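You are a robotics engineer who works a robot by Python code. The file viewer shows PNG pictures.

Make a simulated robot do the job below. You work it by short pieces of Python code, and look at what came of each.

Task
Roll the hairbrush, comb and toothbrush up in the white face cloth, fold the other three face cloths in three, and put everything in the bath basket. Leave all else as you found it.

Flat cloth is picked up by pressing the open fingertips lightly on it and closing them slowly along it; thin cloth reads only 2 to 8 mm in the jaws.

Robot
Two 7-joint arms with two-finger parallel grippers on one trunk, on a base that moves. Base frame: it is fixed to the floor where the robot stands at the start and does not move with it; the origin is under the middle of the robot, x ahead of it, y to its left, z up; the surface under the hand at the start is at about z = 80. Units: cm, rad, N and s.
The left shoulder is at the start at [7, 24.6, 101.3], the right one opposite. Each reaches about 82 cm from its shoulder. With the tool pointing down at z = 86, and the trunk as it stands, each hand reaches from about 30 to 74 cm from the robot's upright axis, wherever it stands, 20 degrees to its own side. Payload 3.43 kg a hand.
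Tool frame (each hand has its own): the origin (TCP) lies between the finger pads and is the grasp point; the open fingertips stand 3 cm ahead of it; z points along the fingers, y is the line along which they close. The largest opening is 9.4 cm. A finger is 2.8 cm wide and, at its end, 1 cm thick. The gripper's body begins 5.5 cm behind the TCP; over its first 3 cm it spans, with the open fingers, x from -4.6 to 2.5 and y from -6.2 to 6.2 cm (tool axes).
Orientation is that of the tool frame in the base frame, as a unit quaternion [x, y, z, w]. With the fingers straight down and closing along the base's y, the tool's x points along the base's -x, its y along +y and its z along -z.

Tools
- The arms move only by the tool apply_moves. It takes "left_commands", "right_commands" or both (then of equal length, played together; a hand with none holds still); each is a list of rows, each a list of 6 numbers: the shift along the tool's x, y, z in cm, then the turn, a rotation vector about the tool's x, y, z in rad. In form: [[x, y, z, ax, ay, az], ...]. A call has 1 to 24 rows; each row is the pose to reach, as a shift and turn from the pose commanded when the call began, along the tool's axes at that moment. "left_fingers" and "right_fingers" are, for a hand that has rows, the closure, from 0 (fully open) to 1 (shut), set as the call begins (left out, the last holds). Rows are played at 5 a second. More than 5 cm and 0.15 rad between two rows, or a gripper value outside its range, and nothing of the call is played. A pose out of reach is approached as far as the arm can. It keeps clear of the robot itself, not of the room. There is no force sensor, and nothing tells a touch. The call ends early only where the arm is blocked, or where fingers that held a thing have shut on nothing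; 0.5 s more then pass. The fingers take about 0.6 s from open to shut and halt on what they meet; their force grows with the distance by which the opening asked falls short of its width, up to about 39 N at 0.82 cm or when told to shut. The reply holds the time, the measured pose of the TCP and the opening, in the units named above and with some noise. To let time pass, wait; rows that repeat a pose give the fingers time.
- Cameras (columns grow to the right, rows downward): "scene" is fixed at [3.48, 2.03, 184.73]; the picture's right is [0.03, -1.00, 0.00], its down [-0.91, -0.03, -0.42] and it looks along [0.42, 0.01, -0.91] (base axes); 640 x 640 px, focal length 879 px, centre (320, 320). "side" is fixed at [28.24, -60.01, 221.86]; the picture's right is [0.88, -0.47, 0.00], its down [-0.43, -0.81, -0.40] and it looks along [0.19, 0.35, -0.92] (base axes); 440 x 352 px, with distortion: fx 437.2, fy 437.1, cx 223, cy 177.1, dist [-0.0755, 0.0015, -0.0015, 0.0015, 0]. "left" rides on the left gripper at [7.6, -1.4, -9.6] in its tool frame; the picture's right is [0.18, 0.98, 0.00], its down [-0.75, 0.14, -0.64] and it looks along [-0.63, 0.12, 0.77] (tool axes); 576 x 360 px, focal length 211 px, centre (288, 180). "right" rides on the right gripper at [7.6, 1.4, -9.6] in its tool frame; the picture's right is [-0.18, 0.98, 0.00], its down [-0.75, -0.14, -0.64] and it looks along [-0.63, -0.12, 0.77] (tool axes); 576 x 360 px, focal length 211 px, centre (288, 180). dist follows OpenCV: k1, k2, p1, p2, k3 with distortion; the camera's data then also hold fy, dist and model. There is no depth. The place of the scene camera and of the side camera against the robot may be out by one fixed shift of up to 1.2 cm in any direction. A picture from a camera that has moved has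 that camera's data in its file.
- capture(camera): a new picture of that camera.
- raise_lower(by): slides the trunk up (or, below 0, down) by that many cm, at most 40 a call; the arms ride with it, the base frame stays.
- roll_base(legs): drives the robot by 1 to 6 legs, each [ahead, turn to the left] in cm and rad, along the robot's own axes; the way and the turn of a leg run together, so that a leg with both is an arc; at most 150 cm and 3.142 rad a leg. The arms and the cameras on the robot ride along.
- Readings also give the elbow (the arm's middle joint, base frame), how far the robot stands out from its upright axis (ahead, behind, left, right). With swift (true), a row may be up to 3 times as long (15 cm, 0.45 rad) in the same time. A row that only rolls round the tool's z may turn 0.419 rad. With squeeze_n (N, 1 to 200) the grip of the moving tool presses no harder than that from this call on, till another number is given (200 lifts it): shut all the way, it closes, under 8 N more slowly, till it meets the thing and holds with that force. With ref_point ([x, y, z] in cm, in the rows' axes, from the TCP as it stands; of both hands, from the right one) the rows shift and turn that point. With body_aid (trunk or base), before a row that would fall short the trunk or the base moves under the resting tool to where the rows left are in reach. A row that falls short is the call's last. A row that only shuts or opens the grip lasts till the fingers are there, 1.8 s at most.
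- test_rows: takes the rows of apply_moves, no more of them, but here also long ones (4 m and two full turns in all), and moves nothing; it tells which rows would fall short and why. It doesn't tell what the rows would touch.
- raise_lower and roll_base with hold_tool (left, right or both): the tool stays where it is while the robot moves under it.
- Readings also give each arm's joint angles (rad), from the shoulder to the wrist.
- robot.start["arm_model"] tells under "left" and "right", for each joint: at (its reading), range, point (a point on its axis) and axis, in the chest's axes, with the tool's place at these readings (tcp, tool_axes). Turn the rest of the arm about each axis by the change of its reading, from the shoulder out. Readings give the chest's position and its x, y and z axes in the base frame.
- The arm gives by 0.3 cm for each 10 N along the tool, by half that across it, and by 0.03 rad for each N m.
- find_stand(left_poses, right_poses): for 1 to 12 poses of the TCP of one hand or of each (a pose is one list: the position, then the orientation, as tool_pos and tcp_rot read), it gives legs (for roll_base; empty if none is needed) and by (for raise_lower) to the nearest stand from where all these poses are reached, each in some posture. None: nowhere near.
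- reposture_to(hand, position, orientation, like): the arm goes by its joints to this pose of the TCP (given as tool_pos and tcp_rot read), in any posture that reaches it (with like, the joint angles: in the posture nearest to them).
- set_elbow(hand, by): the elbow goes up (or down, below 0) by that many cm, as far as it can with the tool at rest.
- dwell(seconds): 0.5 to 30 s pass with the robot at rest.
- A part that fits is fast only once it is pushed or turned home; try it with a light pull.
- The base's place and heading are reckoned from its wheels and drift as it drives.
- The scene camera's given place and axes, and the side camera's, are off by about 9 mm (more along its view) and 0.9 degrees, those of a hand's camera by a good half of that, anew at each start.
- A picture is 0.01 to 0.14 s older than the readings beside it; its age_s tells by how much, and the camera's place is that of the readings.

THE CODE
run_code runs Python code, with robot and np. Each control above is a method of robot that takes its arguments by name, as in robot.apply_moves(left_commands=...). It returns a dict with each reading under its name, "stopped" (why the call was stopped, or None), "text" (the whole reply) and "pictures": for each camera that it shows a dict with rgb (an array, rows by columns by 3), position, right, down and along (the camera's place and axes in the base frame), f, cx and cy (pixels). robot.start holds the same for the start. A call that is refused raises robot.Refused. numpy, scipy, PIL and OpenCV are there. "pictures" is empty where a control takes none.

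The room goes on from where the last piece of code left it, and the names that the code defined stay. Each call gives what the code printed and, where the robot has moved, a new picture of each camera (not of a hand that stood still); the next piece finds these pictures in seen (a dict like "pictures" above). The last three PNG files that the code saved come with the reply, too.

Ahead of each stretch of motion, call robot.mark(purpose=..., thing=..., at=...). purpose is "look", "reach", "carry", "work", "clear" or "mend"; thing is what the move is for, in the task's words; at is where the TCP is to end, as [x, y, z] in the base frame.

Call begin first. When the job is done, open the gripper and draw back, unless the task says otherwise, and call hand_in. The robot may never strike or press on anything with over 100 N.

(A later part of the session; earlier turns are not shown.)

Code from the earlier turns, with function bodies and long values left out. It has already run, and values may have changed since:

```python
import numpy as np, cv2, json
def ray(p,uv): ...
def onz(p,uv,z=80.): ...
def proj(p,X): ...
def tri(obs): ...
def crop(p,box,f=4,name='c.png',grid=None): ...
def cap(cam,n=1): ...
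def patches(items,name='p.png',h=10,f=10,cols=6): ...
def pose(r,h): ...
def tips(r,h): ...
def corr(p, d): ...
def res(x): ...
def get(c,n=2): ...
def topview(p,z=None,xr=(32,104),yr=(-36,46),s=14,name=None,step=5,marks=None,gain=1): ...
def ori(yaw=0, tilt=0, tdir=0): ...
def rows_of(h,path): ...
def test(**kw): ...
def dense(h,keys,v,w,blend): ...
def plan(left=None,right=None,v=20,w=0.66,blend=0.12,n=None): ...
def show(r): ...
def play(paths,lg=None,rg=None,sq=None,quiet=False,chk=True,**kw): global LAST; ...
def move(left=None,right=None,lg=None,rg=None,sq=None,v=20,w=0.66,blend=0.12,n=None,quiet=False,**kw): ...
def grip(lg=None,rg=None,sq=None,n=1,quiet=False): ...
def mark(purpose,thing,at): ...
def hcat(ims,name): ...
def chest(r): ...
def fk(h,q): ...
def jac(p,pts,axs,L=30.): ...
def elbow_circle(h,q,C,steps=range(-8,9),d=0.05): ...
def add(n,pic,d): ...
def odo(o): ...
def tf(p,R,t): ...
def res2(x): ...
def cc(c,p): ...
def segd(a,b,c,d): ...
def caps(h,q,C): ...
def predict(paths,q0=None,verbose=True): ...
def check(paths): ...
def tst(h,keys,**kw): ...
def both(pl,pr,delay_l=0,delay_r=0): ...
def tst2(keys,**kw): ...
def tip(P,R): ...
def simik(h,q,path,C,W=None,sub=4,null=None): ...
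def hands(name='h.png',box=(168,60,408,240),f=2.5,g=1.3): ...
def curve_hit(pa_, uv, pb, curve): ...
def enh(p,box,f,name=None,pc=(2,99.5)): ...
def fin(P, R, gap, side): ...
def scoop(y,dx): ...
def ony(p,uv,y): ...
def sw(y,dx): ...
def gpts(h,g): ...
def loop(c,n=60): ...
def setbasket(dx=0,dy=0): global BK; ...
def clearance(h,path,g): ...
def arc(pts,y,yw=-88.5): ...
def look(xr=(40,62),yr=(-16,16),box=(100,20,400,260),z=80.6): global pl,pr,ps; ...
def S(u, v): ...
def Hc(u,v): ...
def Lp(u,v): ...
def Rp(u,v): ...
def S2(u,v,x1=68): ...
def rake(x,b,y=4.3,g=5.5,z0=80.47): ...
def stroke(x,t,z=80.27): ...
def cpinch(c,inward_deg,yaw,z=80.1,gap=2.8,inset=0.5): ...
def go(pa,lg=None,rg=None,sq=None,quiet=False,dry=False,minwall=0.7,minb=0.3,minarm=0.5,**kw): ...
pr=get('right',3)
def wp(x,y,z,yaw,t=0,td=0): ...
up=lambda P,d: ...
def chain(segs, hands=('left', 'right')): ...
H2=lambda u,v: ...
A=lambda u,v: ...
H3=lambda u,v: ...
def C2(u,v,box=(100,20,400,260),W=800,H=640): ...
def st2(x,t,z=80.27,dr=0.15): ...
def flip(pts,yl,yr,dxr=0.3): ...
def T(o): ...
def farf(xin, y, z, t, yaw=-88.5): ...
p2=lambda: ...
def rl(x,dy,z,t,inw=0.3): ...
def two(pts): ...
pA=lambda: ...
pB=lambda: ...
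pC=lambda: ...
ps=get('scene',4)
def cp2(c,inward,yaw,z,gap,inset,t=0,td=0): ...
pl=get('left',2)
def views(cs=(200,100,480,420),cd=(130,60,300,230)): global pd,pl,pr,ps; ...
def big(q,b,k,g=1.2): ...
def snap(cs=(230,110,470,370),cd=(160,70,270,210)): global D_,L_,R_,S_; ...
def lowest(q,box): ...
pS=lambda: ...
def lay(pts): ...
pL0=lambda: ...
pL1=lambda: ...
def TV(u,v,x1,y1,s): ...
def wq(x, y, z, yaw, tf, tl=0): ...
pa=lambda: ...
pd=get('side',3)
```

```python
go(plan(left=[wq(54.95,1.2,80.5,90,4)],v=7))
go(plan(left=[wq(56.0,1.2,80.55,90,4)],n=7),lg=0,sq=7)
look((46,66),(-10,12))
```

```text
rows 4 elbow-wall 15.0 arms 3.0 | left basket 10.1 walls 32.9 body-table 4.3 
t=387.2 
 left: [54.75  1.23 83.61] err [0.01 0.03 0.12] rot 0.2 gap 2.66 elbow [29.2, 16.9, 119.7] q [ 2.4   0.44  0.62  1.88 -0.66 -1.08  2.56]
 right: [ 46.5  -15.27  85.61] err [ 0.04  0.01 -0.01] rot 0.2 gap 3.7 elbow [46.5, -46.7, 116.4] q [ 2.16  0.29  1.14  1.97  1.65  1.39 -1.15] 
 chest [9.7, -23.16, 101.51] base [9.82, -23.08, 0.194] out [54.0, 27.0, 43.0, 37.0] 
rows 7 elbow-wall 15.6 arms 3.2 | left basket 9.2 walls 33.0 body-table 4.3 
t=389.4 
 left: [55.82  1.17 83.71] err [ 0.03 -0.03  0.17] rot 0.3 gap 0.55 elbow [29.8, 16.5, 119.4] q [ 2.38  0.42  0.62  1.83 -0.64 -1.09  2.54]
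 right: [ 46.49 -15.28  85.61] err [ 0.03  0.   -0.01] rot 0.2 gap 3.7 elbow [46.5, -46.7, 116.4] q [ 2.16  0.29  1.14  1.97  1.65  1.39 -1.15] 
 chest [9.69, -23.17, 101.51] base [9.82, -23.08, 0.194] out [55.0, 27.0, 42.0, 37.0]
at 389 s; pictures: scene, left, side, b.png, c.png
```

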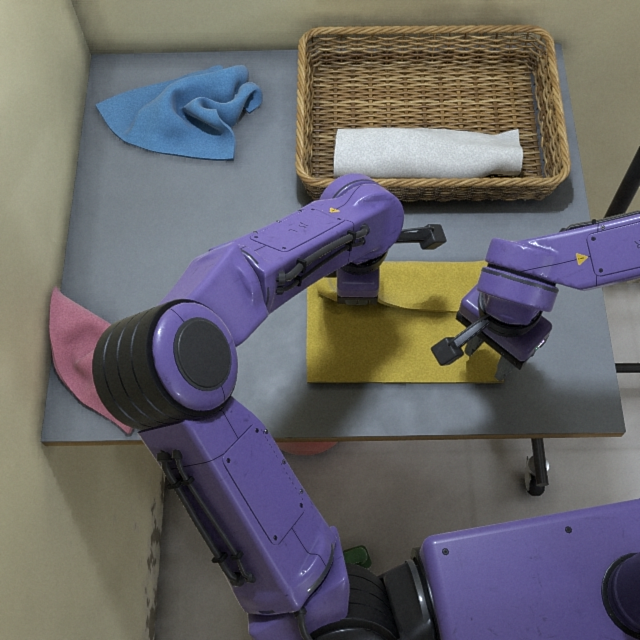

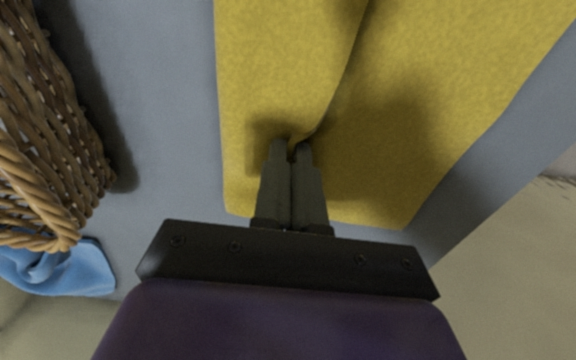

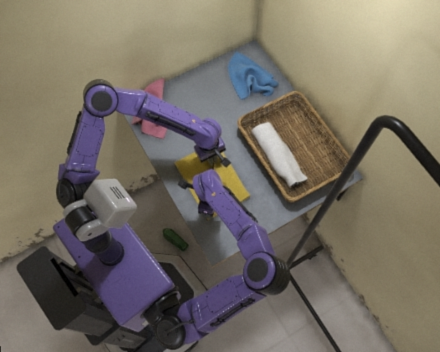

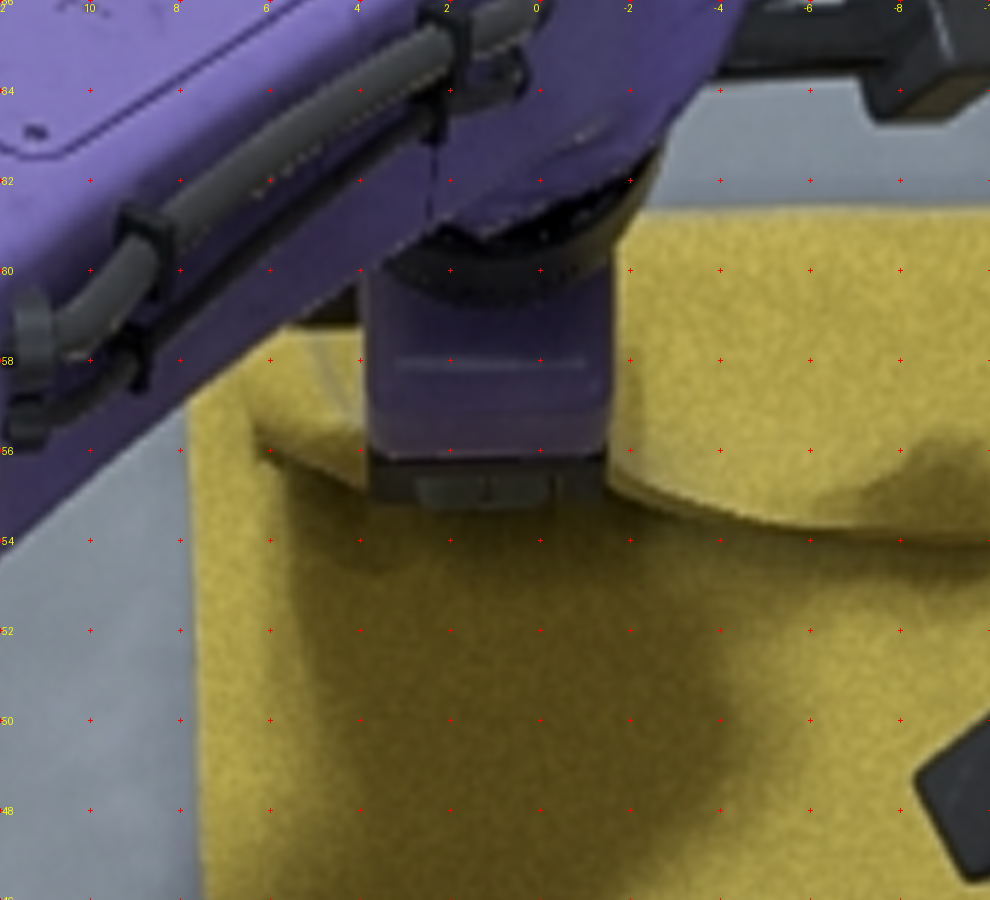

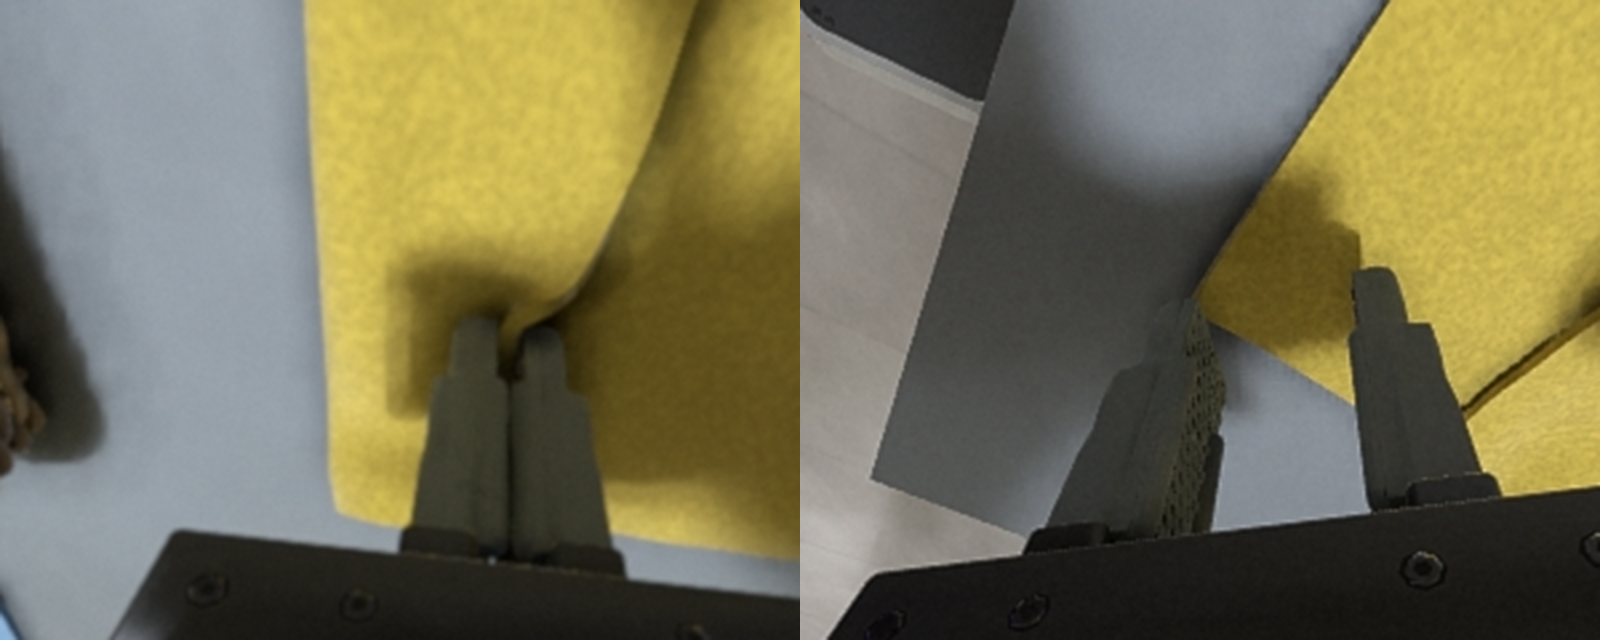

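```python
go(plan(left=[wq(56.1,1.2,82,90,8),wq(57.0,1.2,83.8,90,15)],v=7),lg=0,sq=20)
look((46,66),(-10,12))
pd=get('side',2);big(pd,(170,125,260,215),9).save('a.png')
```

```text
rows 5 elbow-wall 15.3 arms 3.3 | left basket 9.4 walls 32.9 body-table 4.7 
t=390.8 
 left: [56.21  1.2  86.69] err [-0.01  0.   -0.01] rot 0.1 gap 0.41 elbow [26.8, 17.4, 121.4] q [ 2.5   0.47  0.6   1.97 -0.83 -0.94  2.62]
 right: [ 46.52 -15.27  85.59] err [ 0.06  0.01 -0.03] rot 0.3 gap 3.7 elbow [46.5, -46.7, 116.3] q [ 2.16  0.29  1.14  1.96  1.65  1.39 -1.15] 
 chest [9.72, -23.16, 101.48] base [9.82, -23.08, 0.194] out [54.0, 27.0, 44.0, 37.0]
at 391 s; pictures: scene, left, side, b.png, c.png, a.png
```

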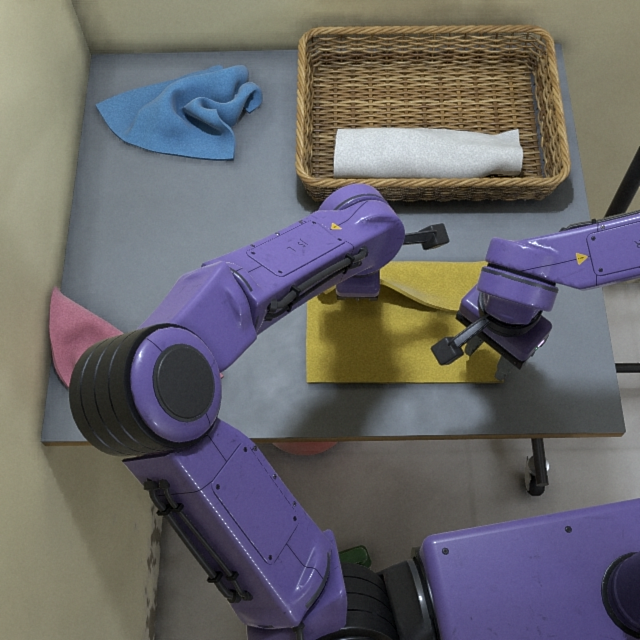

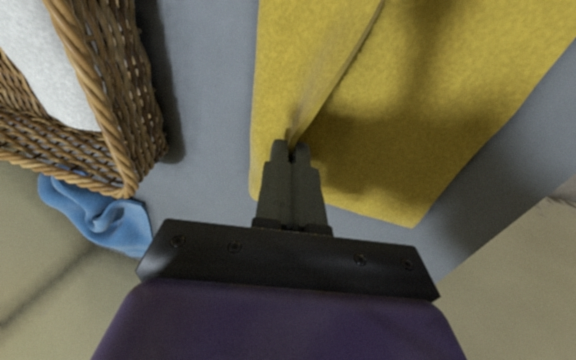

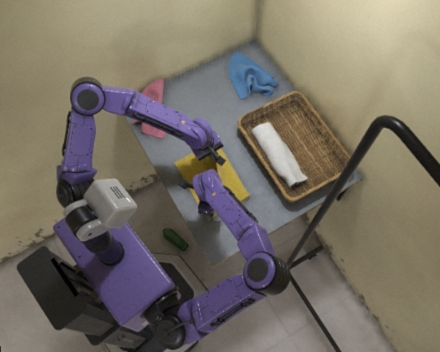

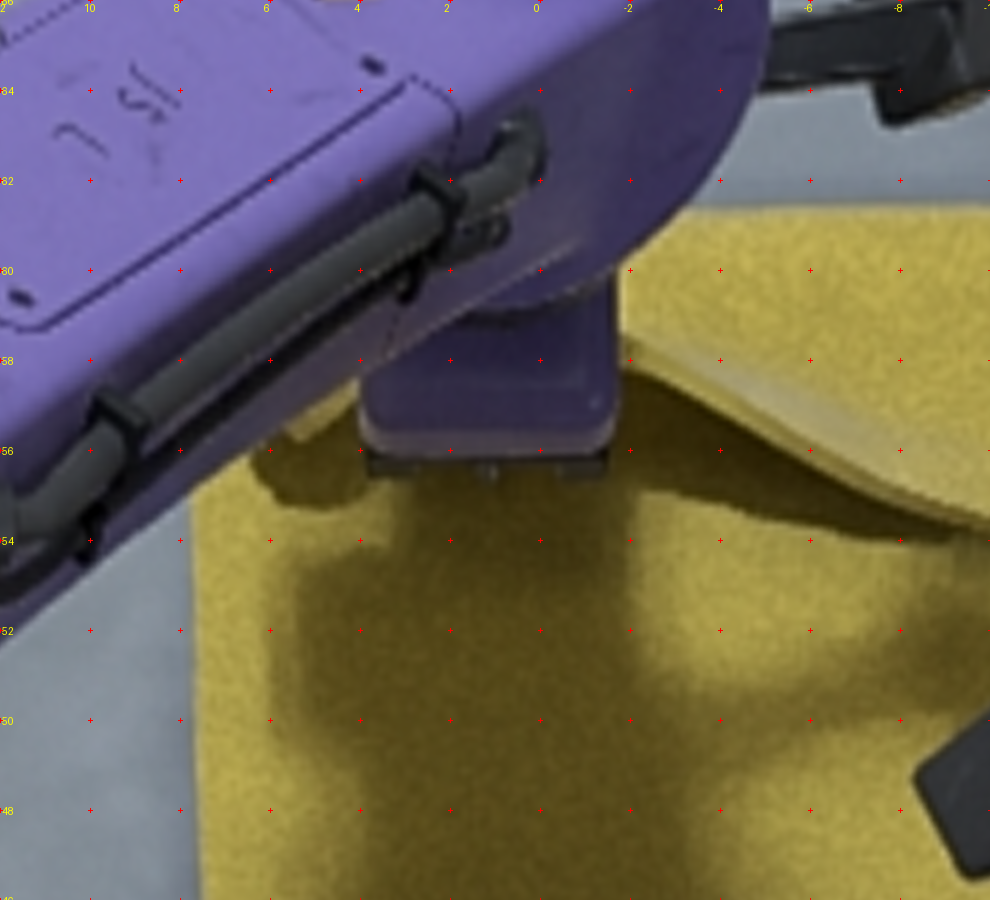

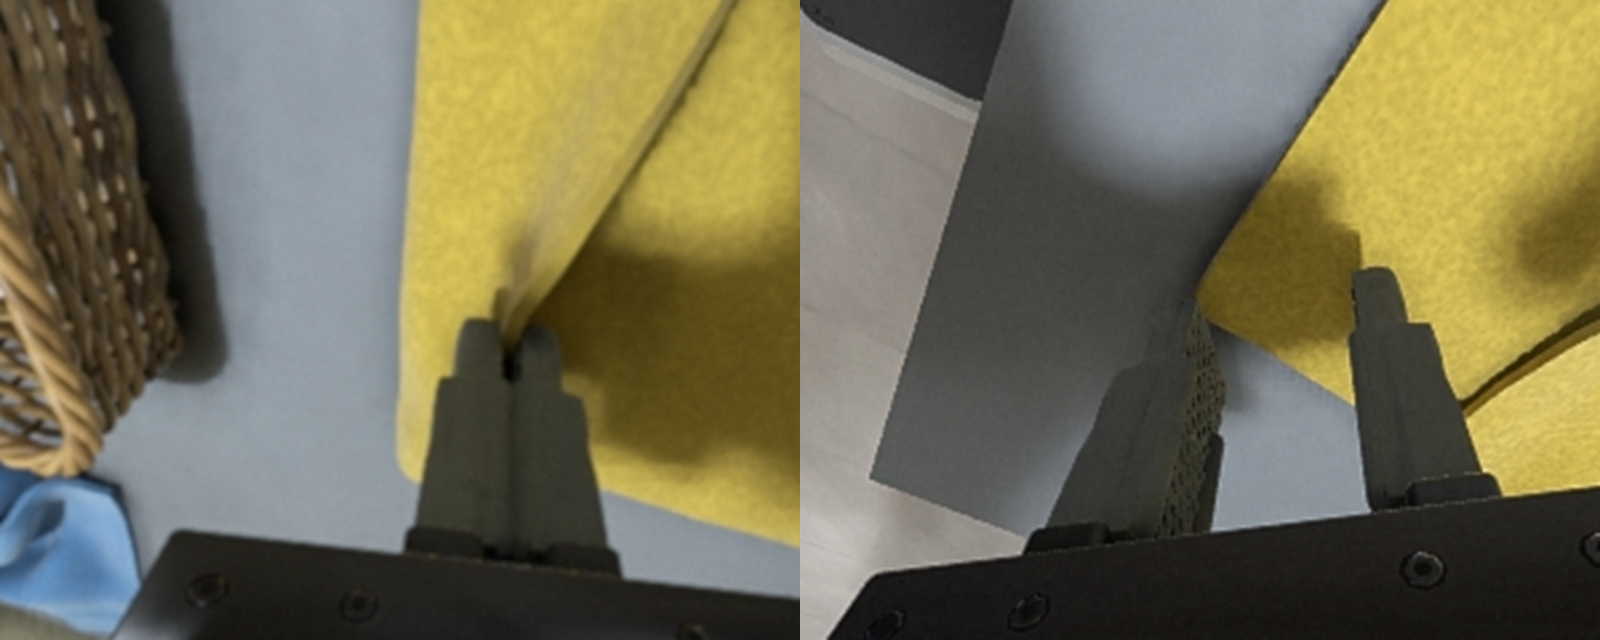

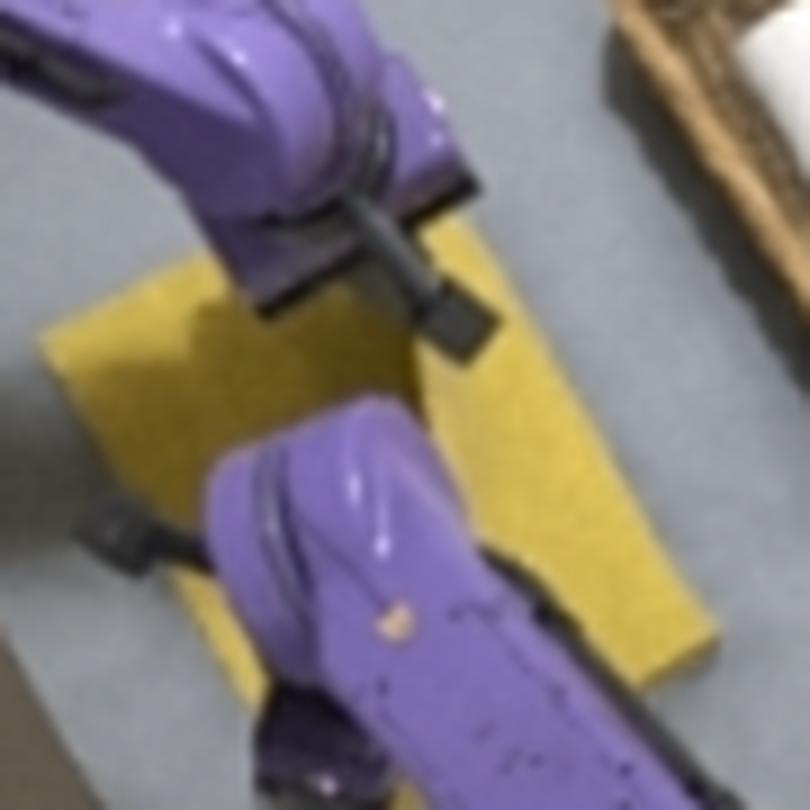

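```python
go(plan(left=[wq(59.0,1.4,85.2,90,-8)],v=7))
look((46,66),(-10,12))
big(ps,(290,240,380,320),11).save('a.png')
```

```text
rows 5 elbow-wall 15.2 arms 3.7 | left basket 7.6 walls 31.6 body-table 7.5 
t=392.1 
 left: [59.45  1.44 88.25] err [0.03 0.04 0.08] rot 0.3 gap 0.37 elbow [32.8, 14.1, 117.8] q [ 2.27  0.32  0.71  1.46 -0.26 -1.55  2.48]
 right: [ 46.53 -15.26  85.59] err [ 0.07  0.02 -0.03] rot 0.2 gap 3.7 elbow [46.51, -46.7, 116.4] q [ 2.16  0.29  1.14  1.97  1.65  1.39 -1.15] 
 chest [9.73, -23.14, 101.51] base [9.82, -23.08, 0.194] out [62.0, 27.0, 40.0, 37.0]
at 392 s; pictures: scene, left, side, b.png, c.png, a.png
```

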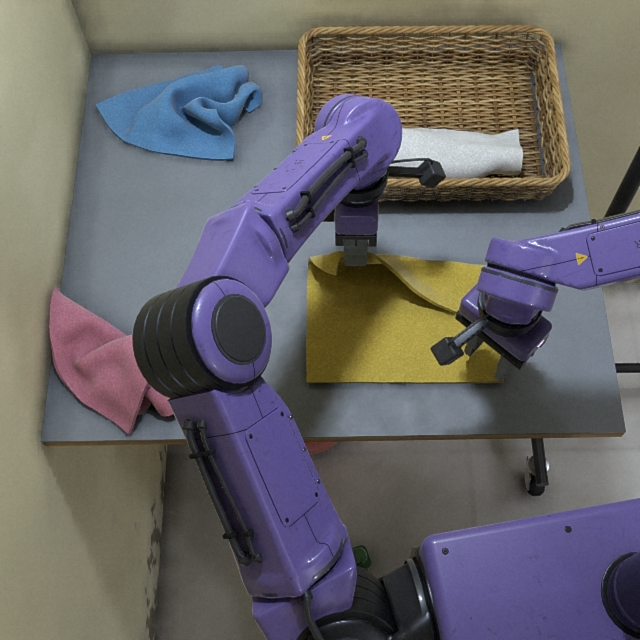

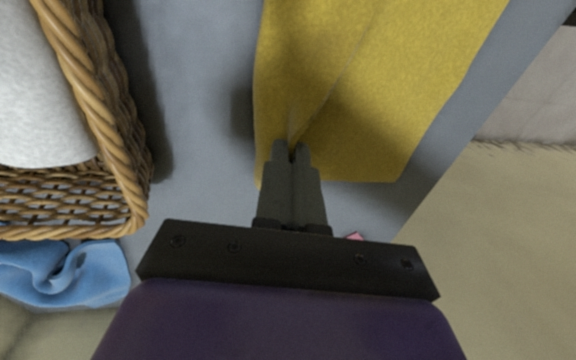

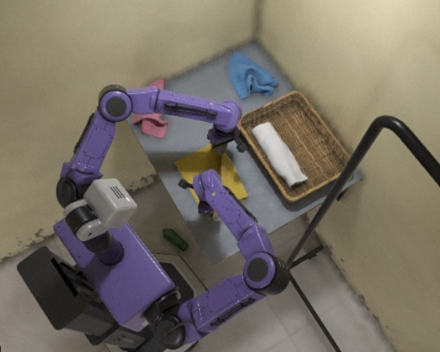

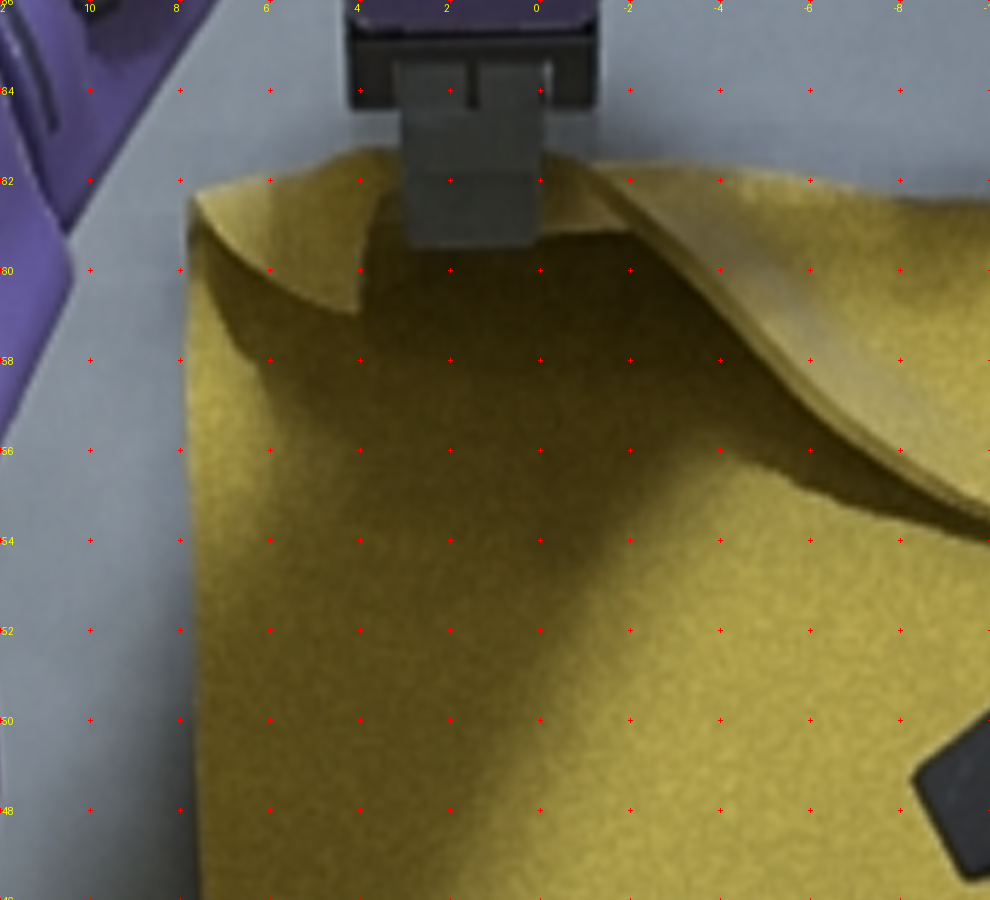

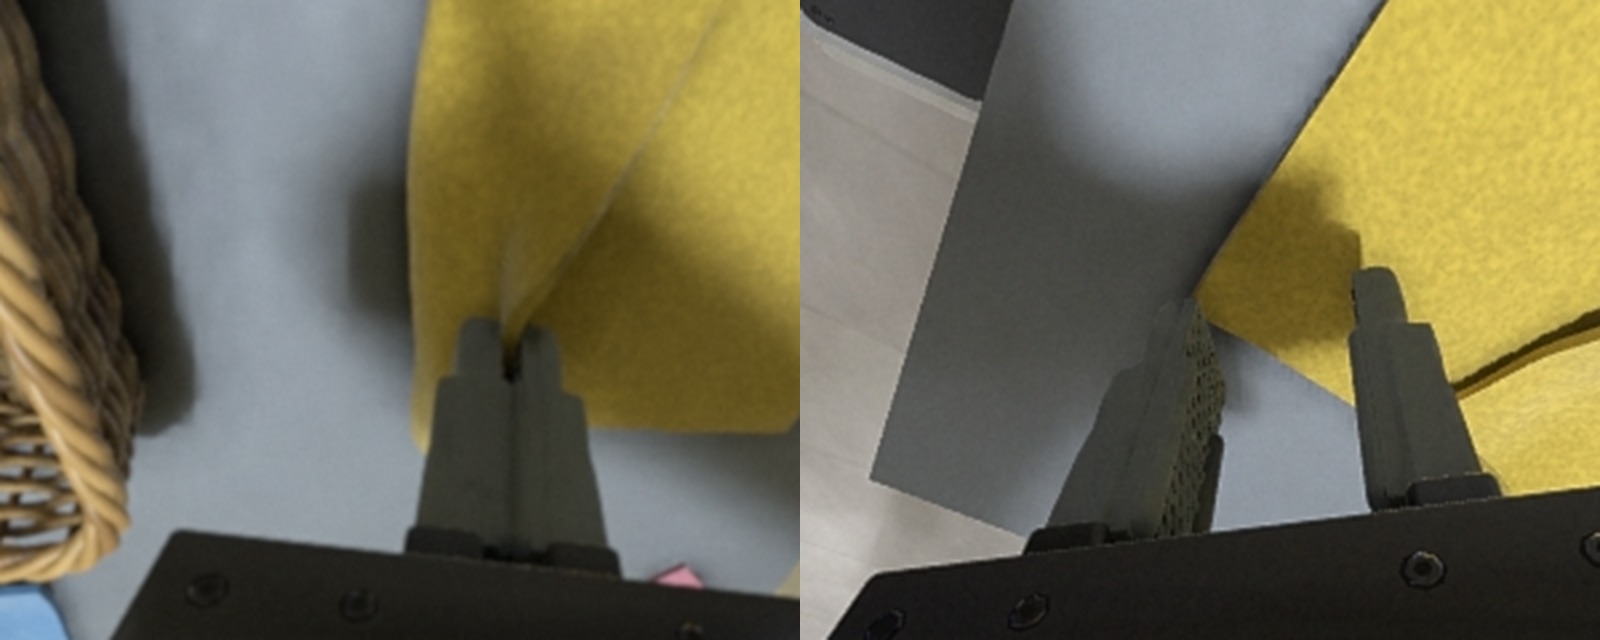

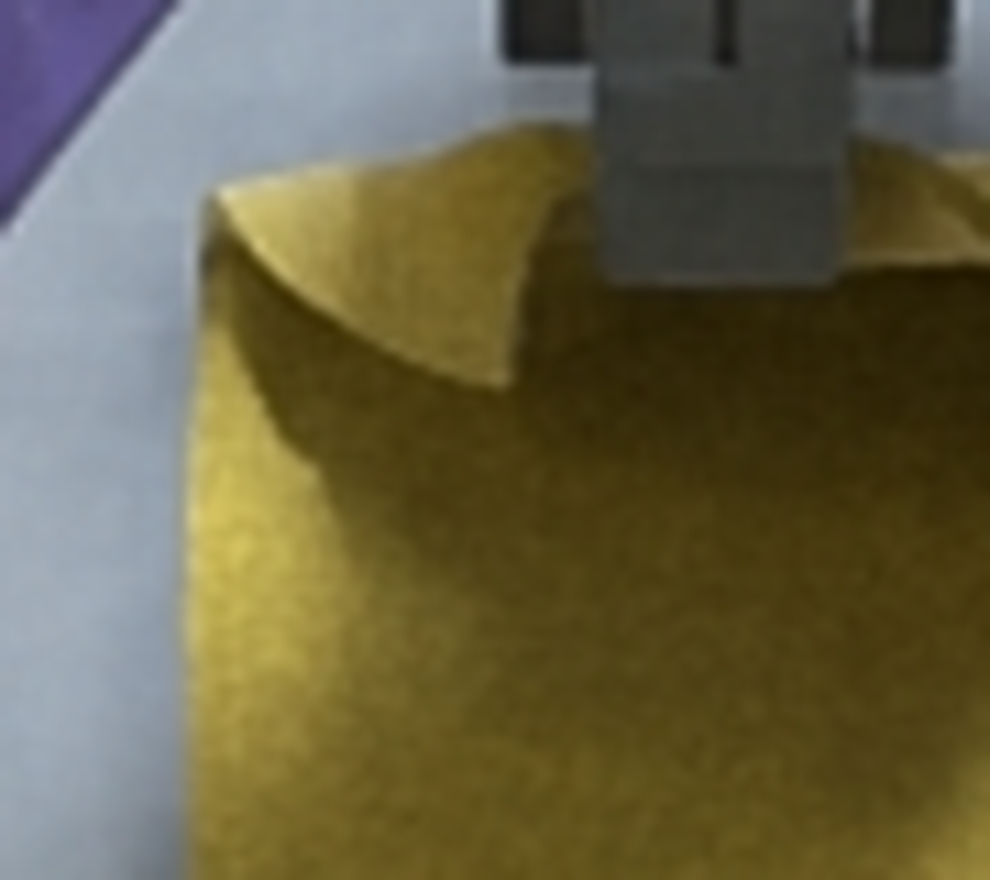

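```python
def nearf(x,y,z,yaw,t,gap):
    # pose with the near (lower) finger's inner tip edge at (x,y,z); lean t toward the closing axis' forward end
    a=np.radians(yaw-90);R_=ori(yaw,t,yaw-90);d=np.array([np.cos(a),np.sin(a),0])*np.cos(np.radians(t))+np.array([0,0,np.sin(np.radians(t))])
    return tip(np.array([x,y,z])+d*gap/2,R_)
pA=lambda:plan(left=[wq(57.4,1.3,84.1,88,28)],v=7,w=0.6)
pB=lambda:plan(left=[nearf(58.1,1.4,81.6,85,30,5.0)],n=3)
pC=lambda:plan(left=[nearf(56.6,4.6,81.45,68,30,5.0),nearf(54.2,7.6,81.45,56,30,5.0),nearf(52.2,9.6,82.0,52,27,5.0)],v=6,w=0.5)
print(go(chain([pA,pB,pC]),lg=5,dry=True))
go(pA(),quiet=True);go(pB(),lg=5.0)
look((46,66),(-10,12))
pd=get('side',2);big(pd,(170,125,260,215),9).save('a.png')
```

```text
rows 21 elbow-wall 3.3 arms 1.8 | left basket 6.2 walls 19.5 body-table 4.2 | right basket 17.0 walls 46.4 body-table 6.7 
{'wall': np.float64(3.2646993166001037), 'arm': np.float64(1.8171545027607934), 'q': {'left': array([ 2.53,  1.08,  0.53,  2.1 , -0.97, -0.92,  1.66]), 'right': array([ 2.16,  0.29,  1.14,  1.97,  1.65,  1.38, -1.15])}}
rows 7 elbow-wall 15.1 arms 1.8 | left basket 7.9 walls 32.5 body-table 6.8 
rows 3 elbow-wall 15.7 arms 2.0 | left basket 6.2 walls 31.9 body-table 4.3 
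t=395.0 
 left: [58.78  1.35 85.43] err [ 0.02  0.01 -0.02] rot 0.2 gap 5.03 elbow [26.6, 16.4, 122.1] q [ 2.54  0.43  0.49  2.05 -1.31 -0.57  2.76]
 right: [ 46.53 -15.26  85.59] err [ 0.07  0.02 -0.03] rot 0.2 gap 3.7 elbow [46.5, -46.7, 116.4] q [ 2.16  0.29  1.14  1.97  1.65  1.39 -1.15] 
 chest [9.74, -23.14, 101.49] base [9.82, -23.08, 0.194] out [58.0, 27.0, 43.0, 37.0]
at 395 s; pictures: scene, left, side, b.png, c.png, a.png
```

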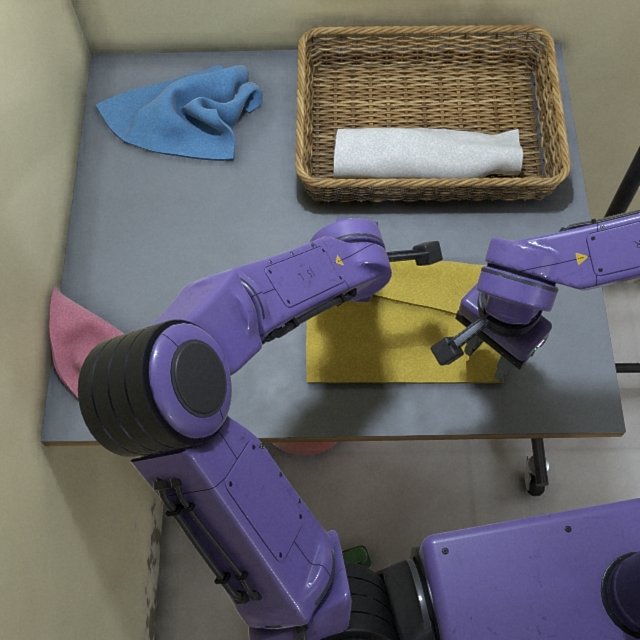

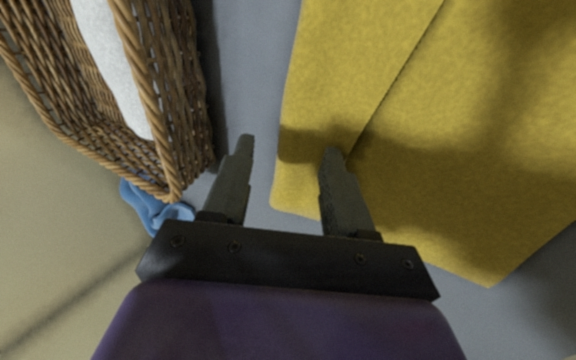

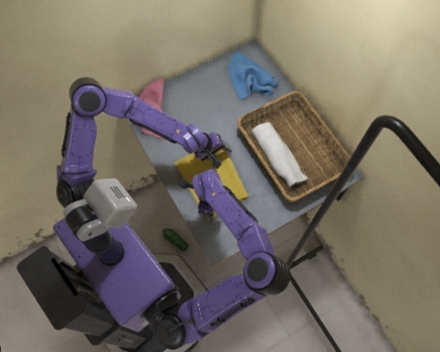

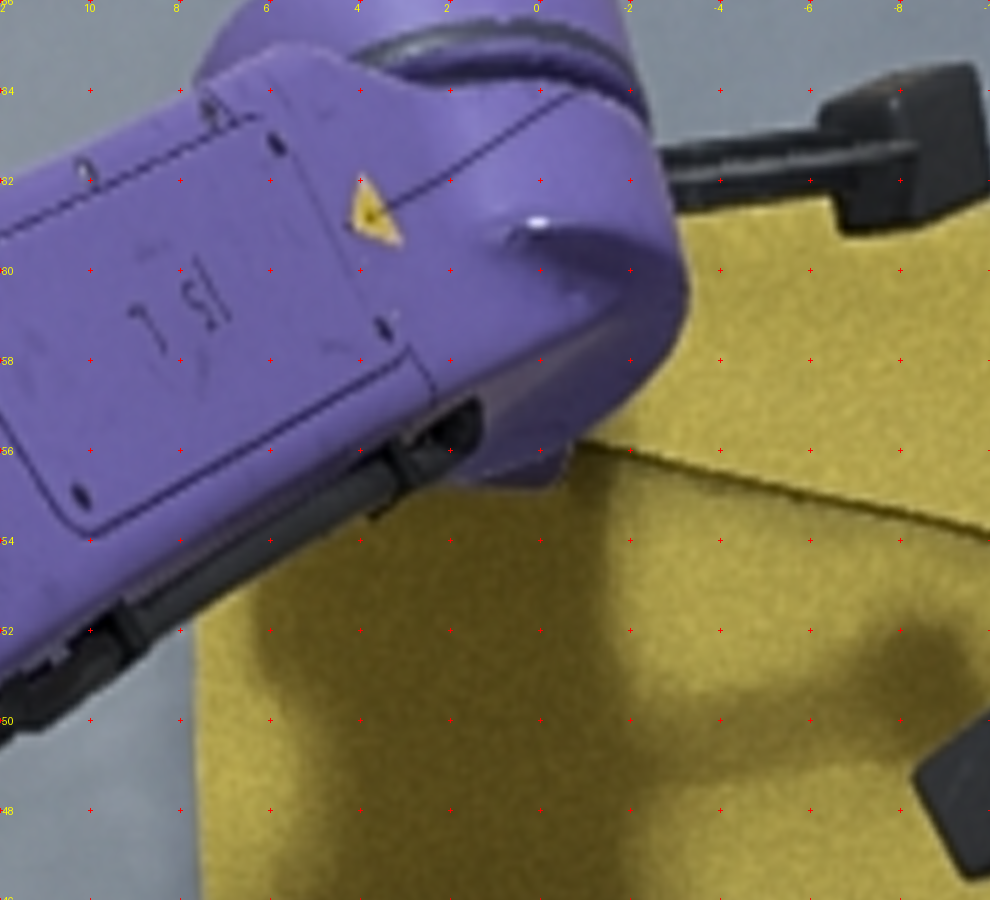

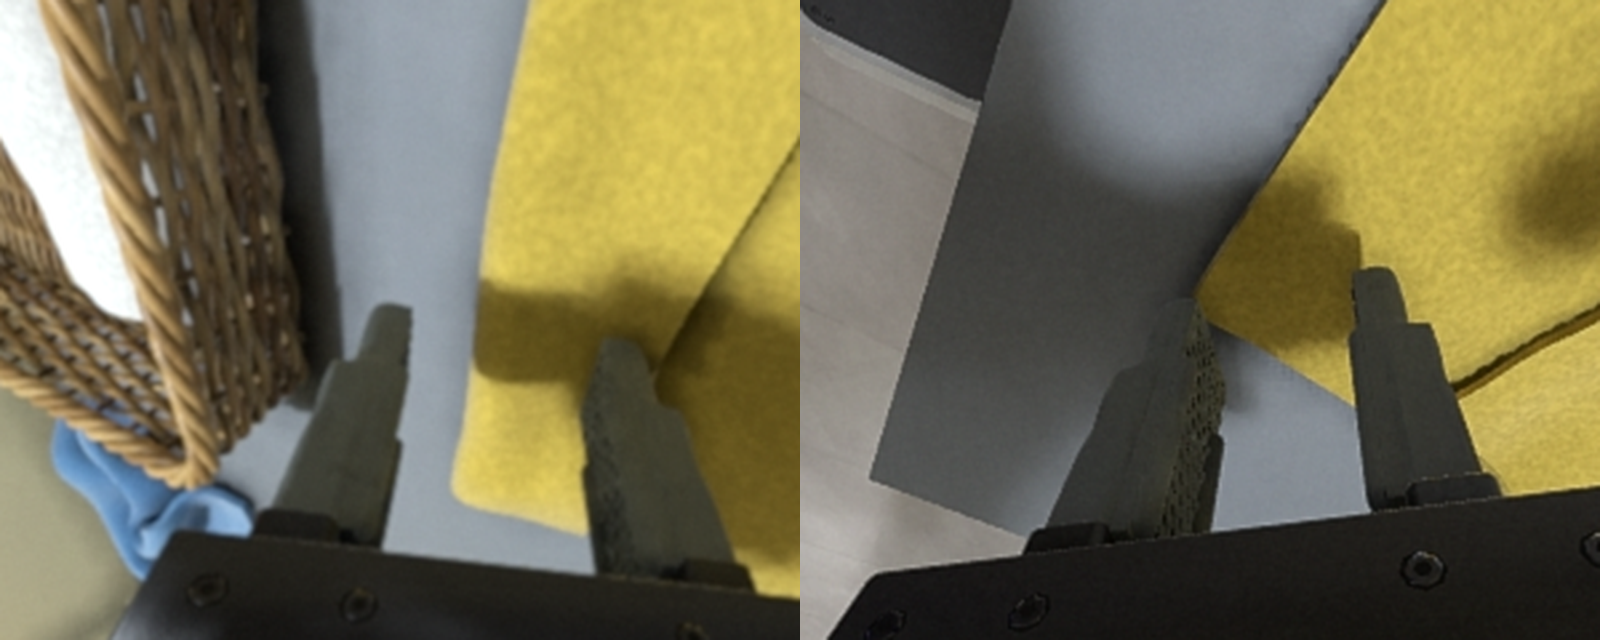

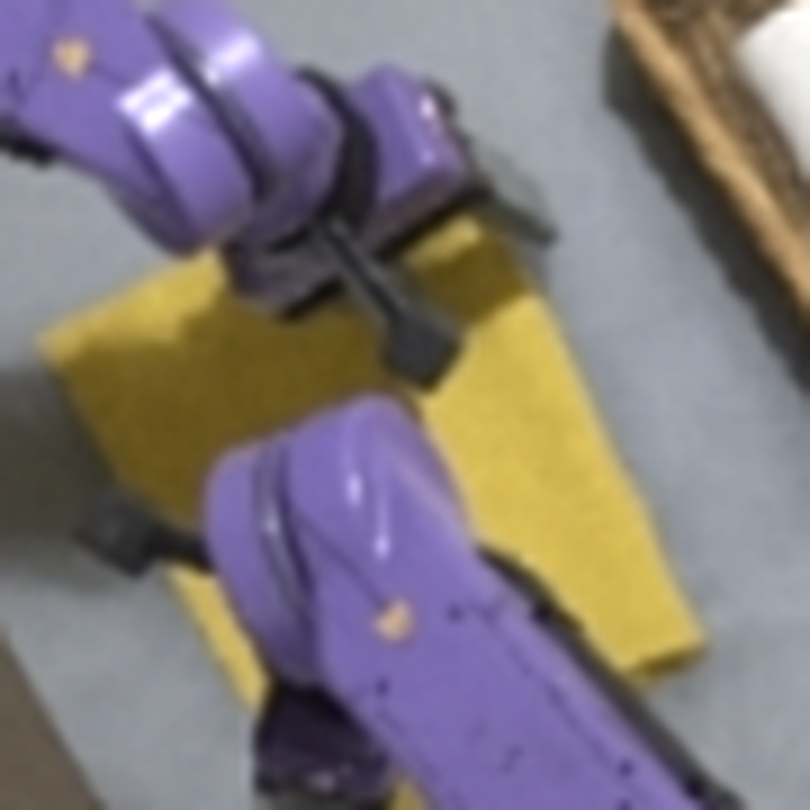

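```python
go(plan(left=[nearf(57.6,1.6,83.0,86,24,5.0),wq(58.5,2.0,85.0,88,0)],v=9,w=0.66),lg=3.0)
look((46,66),(-10,12))
big(ps,(290,230,390,320),10).save('a.png')
```

```text
rows 6 elbow-wall 14.9 arms 3.1 | left basket 6.2 walls 31.9 body-table 4.9 
t=396.5 
 left: [58.59  1.95 88.01] err [ 0.09 -0.05  0.01] rot 0.2 gap 3.03 elbow [30.5, 15.7, 119.3] q [ 2.36  0.39  0.68  1.63 -0.42 -1.34  2.44]
 right: [ 46.53 -15.27  85.6 ] err [ 0.07  0.01 -0.02] rot 0.2 gap 3.7 elbow [46.4, -46.7, 116.3] q [ 2.16  0.29  1.14  1.96  1.65  1.39 -1.15] 
 chest [9.74, -23.16, 101.43] base [9.82, -23.08, 0.194] out [59.0, 27.0, 42.0, 37.0]
at 396 s; pictures: scene, left, side, b.png, c.png, a.png
```

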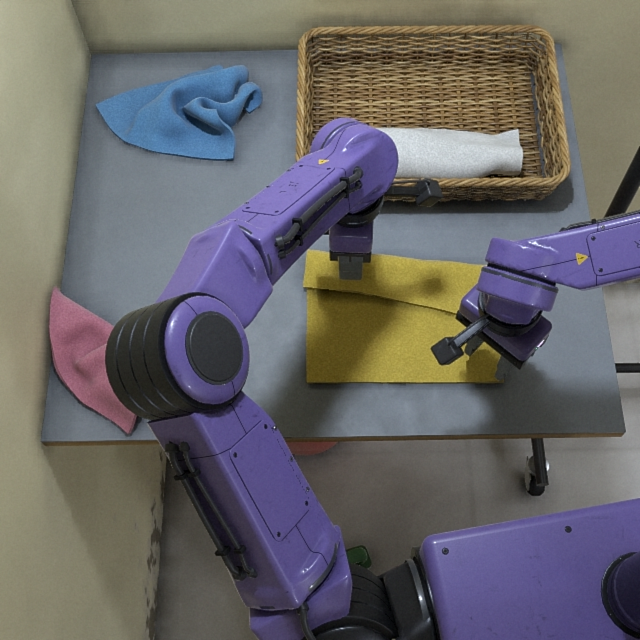

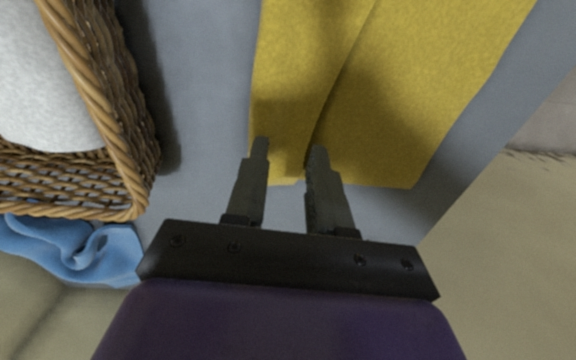

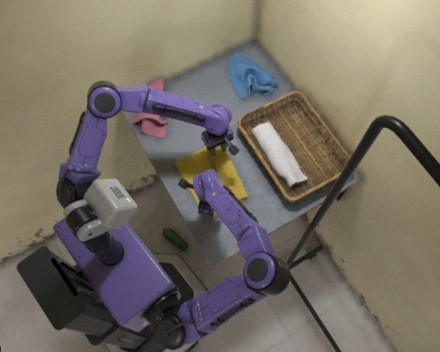

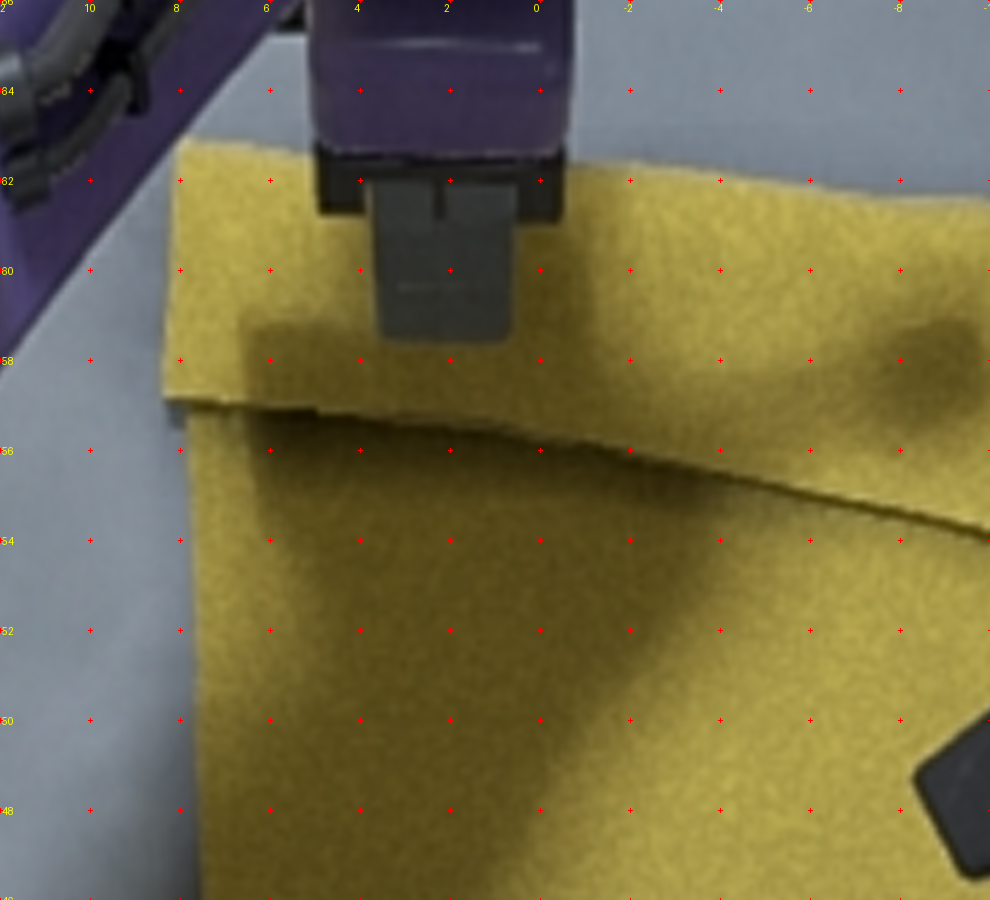

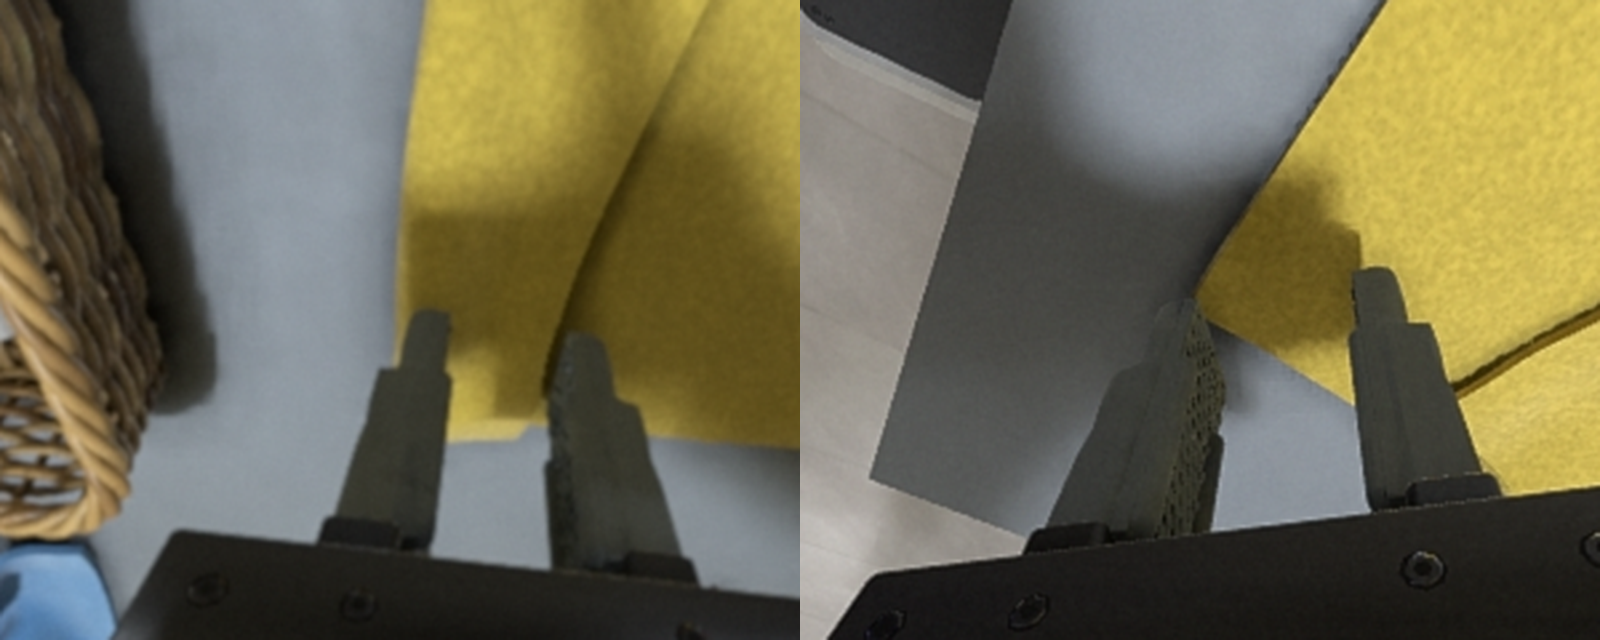

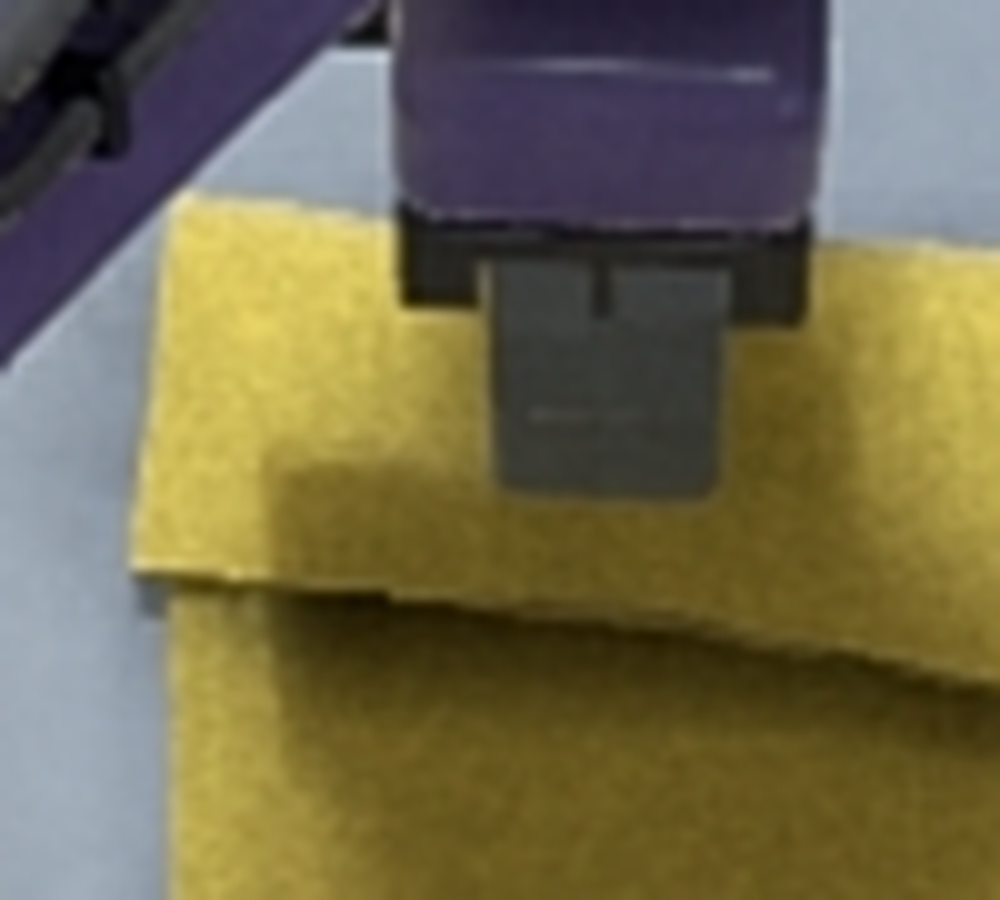

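```python
for uv in ((600,215),(565,305),(545,370),(527,432)): print(onz(pl,C2(*uv),80.8).round(2))
mark('mend','yellow face cloth',[55.5,6,84.5])
go(plan(left=[wq(57.8,5.8,83.0,88,4),wq(57.7,6.2,80.5,87,4)],v=9),lg=2.7)
go(plan(left=[wq(58.6,6.2,80.55,87,4)],n=7),lg=0,sq=7)
look((40,66),(-23,12))
```

```text
[56.17 -1.07 80.8 ]
[56.57  2.03 80.8 ]
[56.73  4.72 80.8 ]
[56.86  7.78 80.8 ]
rows 6 elbow-wall 13.6 arms 7.5 | left basket 7.4 walls 28.1 body-table 4.3 
t=397.9 
 left: [57.54  6.17 83.61] err [ 0.05 -0.03  0.12] rot 0.3 gap 2.74 elbow [29.1, 18.9, 117.9] q [ 2.35  0.51  0.59  1.75 -0.64 -1.15  2.37]
 right: [ 46.52 -15.27  85.61] err [ 0.06  0.01 -0.01] rot 0.2 gap 3.7 elbow [46.4, -46.8, 116.3] q [ 2.16  0.29  1.15  1.96  1.65  1.39 -1.15] 
 chest [9.72, -23.16, 101.4] base [9.82, -23.08, 0.194] out [58.0, 27.0, 45.0, 37.0] 
rows 7 elbow-wall 13.7 arms 8.5 | left basket 6.7 walls 28.1 body-table 4.3 
t=399.5 
 left: [58.34  6.18 83.71] err [-0.05 -0.02  0.17] rot 0.3 gap 0.81 elbow [29.59, 18.5, 117.7] q [ 2.33  0.49  0.6   1.72 -0.63 -1.15  2.36]
 right: [ 46.48 -15.28  85.61] err [ 0.02  0.   -0.01] rot 0.2 gap 3.7 elbow [46.4, -46.7, 116.3] q [ 2.16  0.29  1.15  1.96  1.65  1.39 -1.15] 
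 chest [9.68, -23.17, 101.4] base [9.82, -23.08, 0.194] out [58.0, 27.0, 45.0, 37.0]
at 400 s; pictures: scene, left, side, b.png, c.png
```

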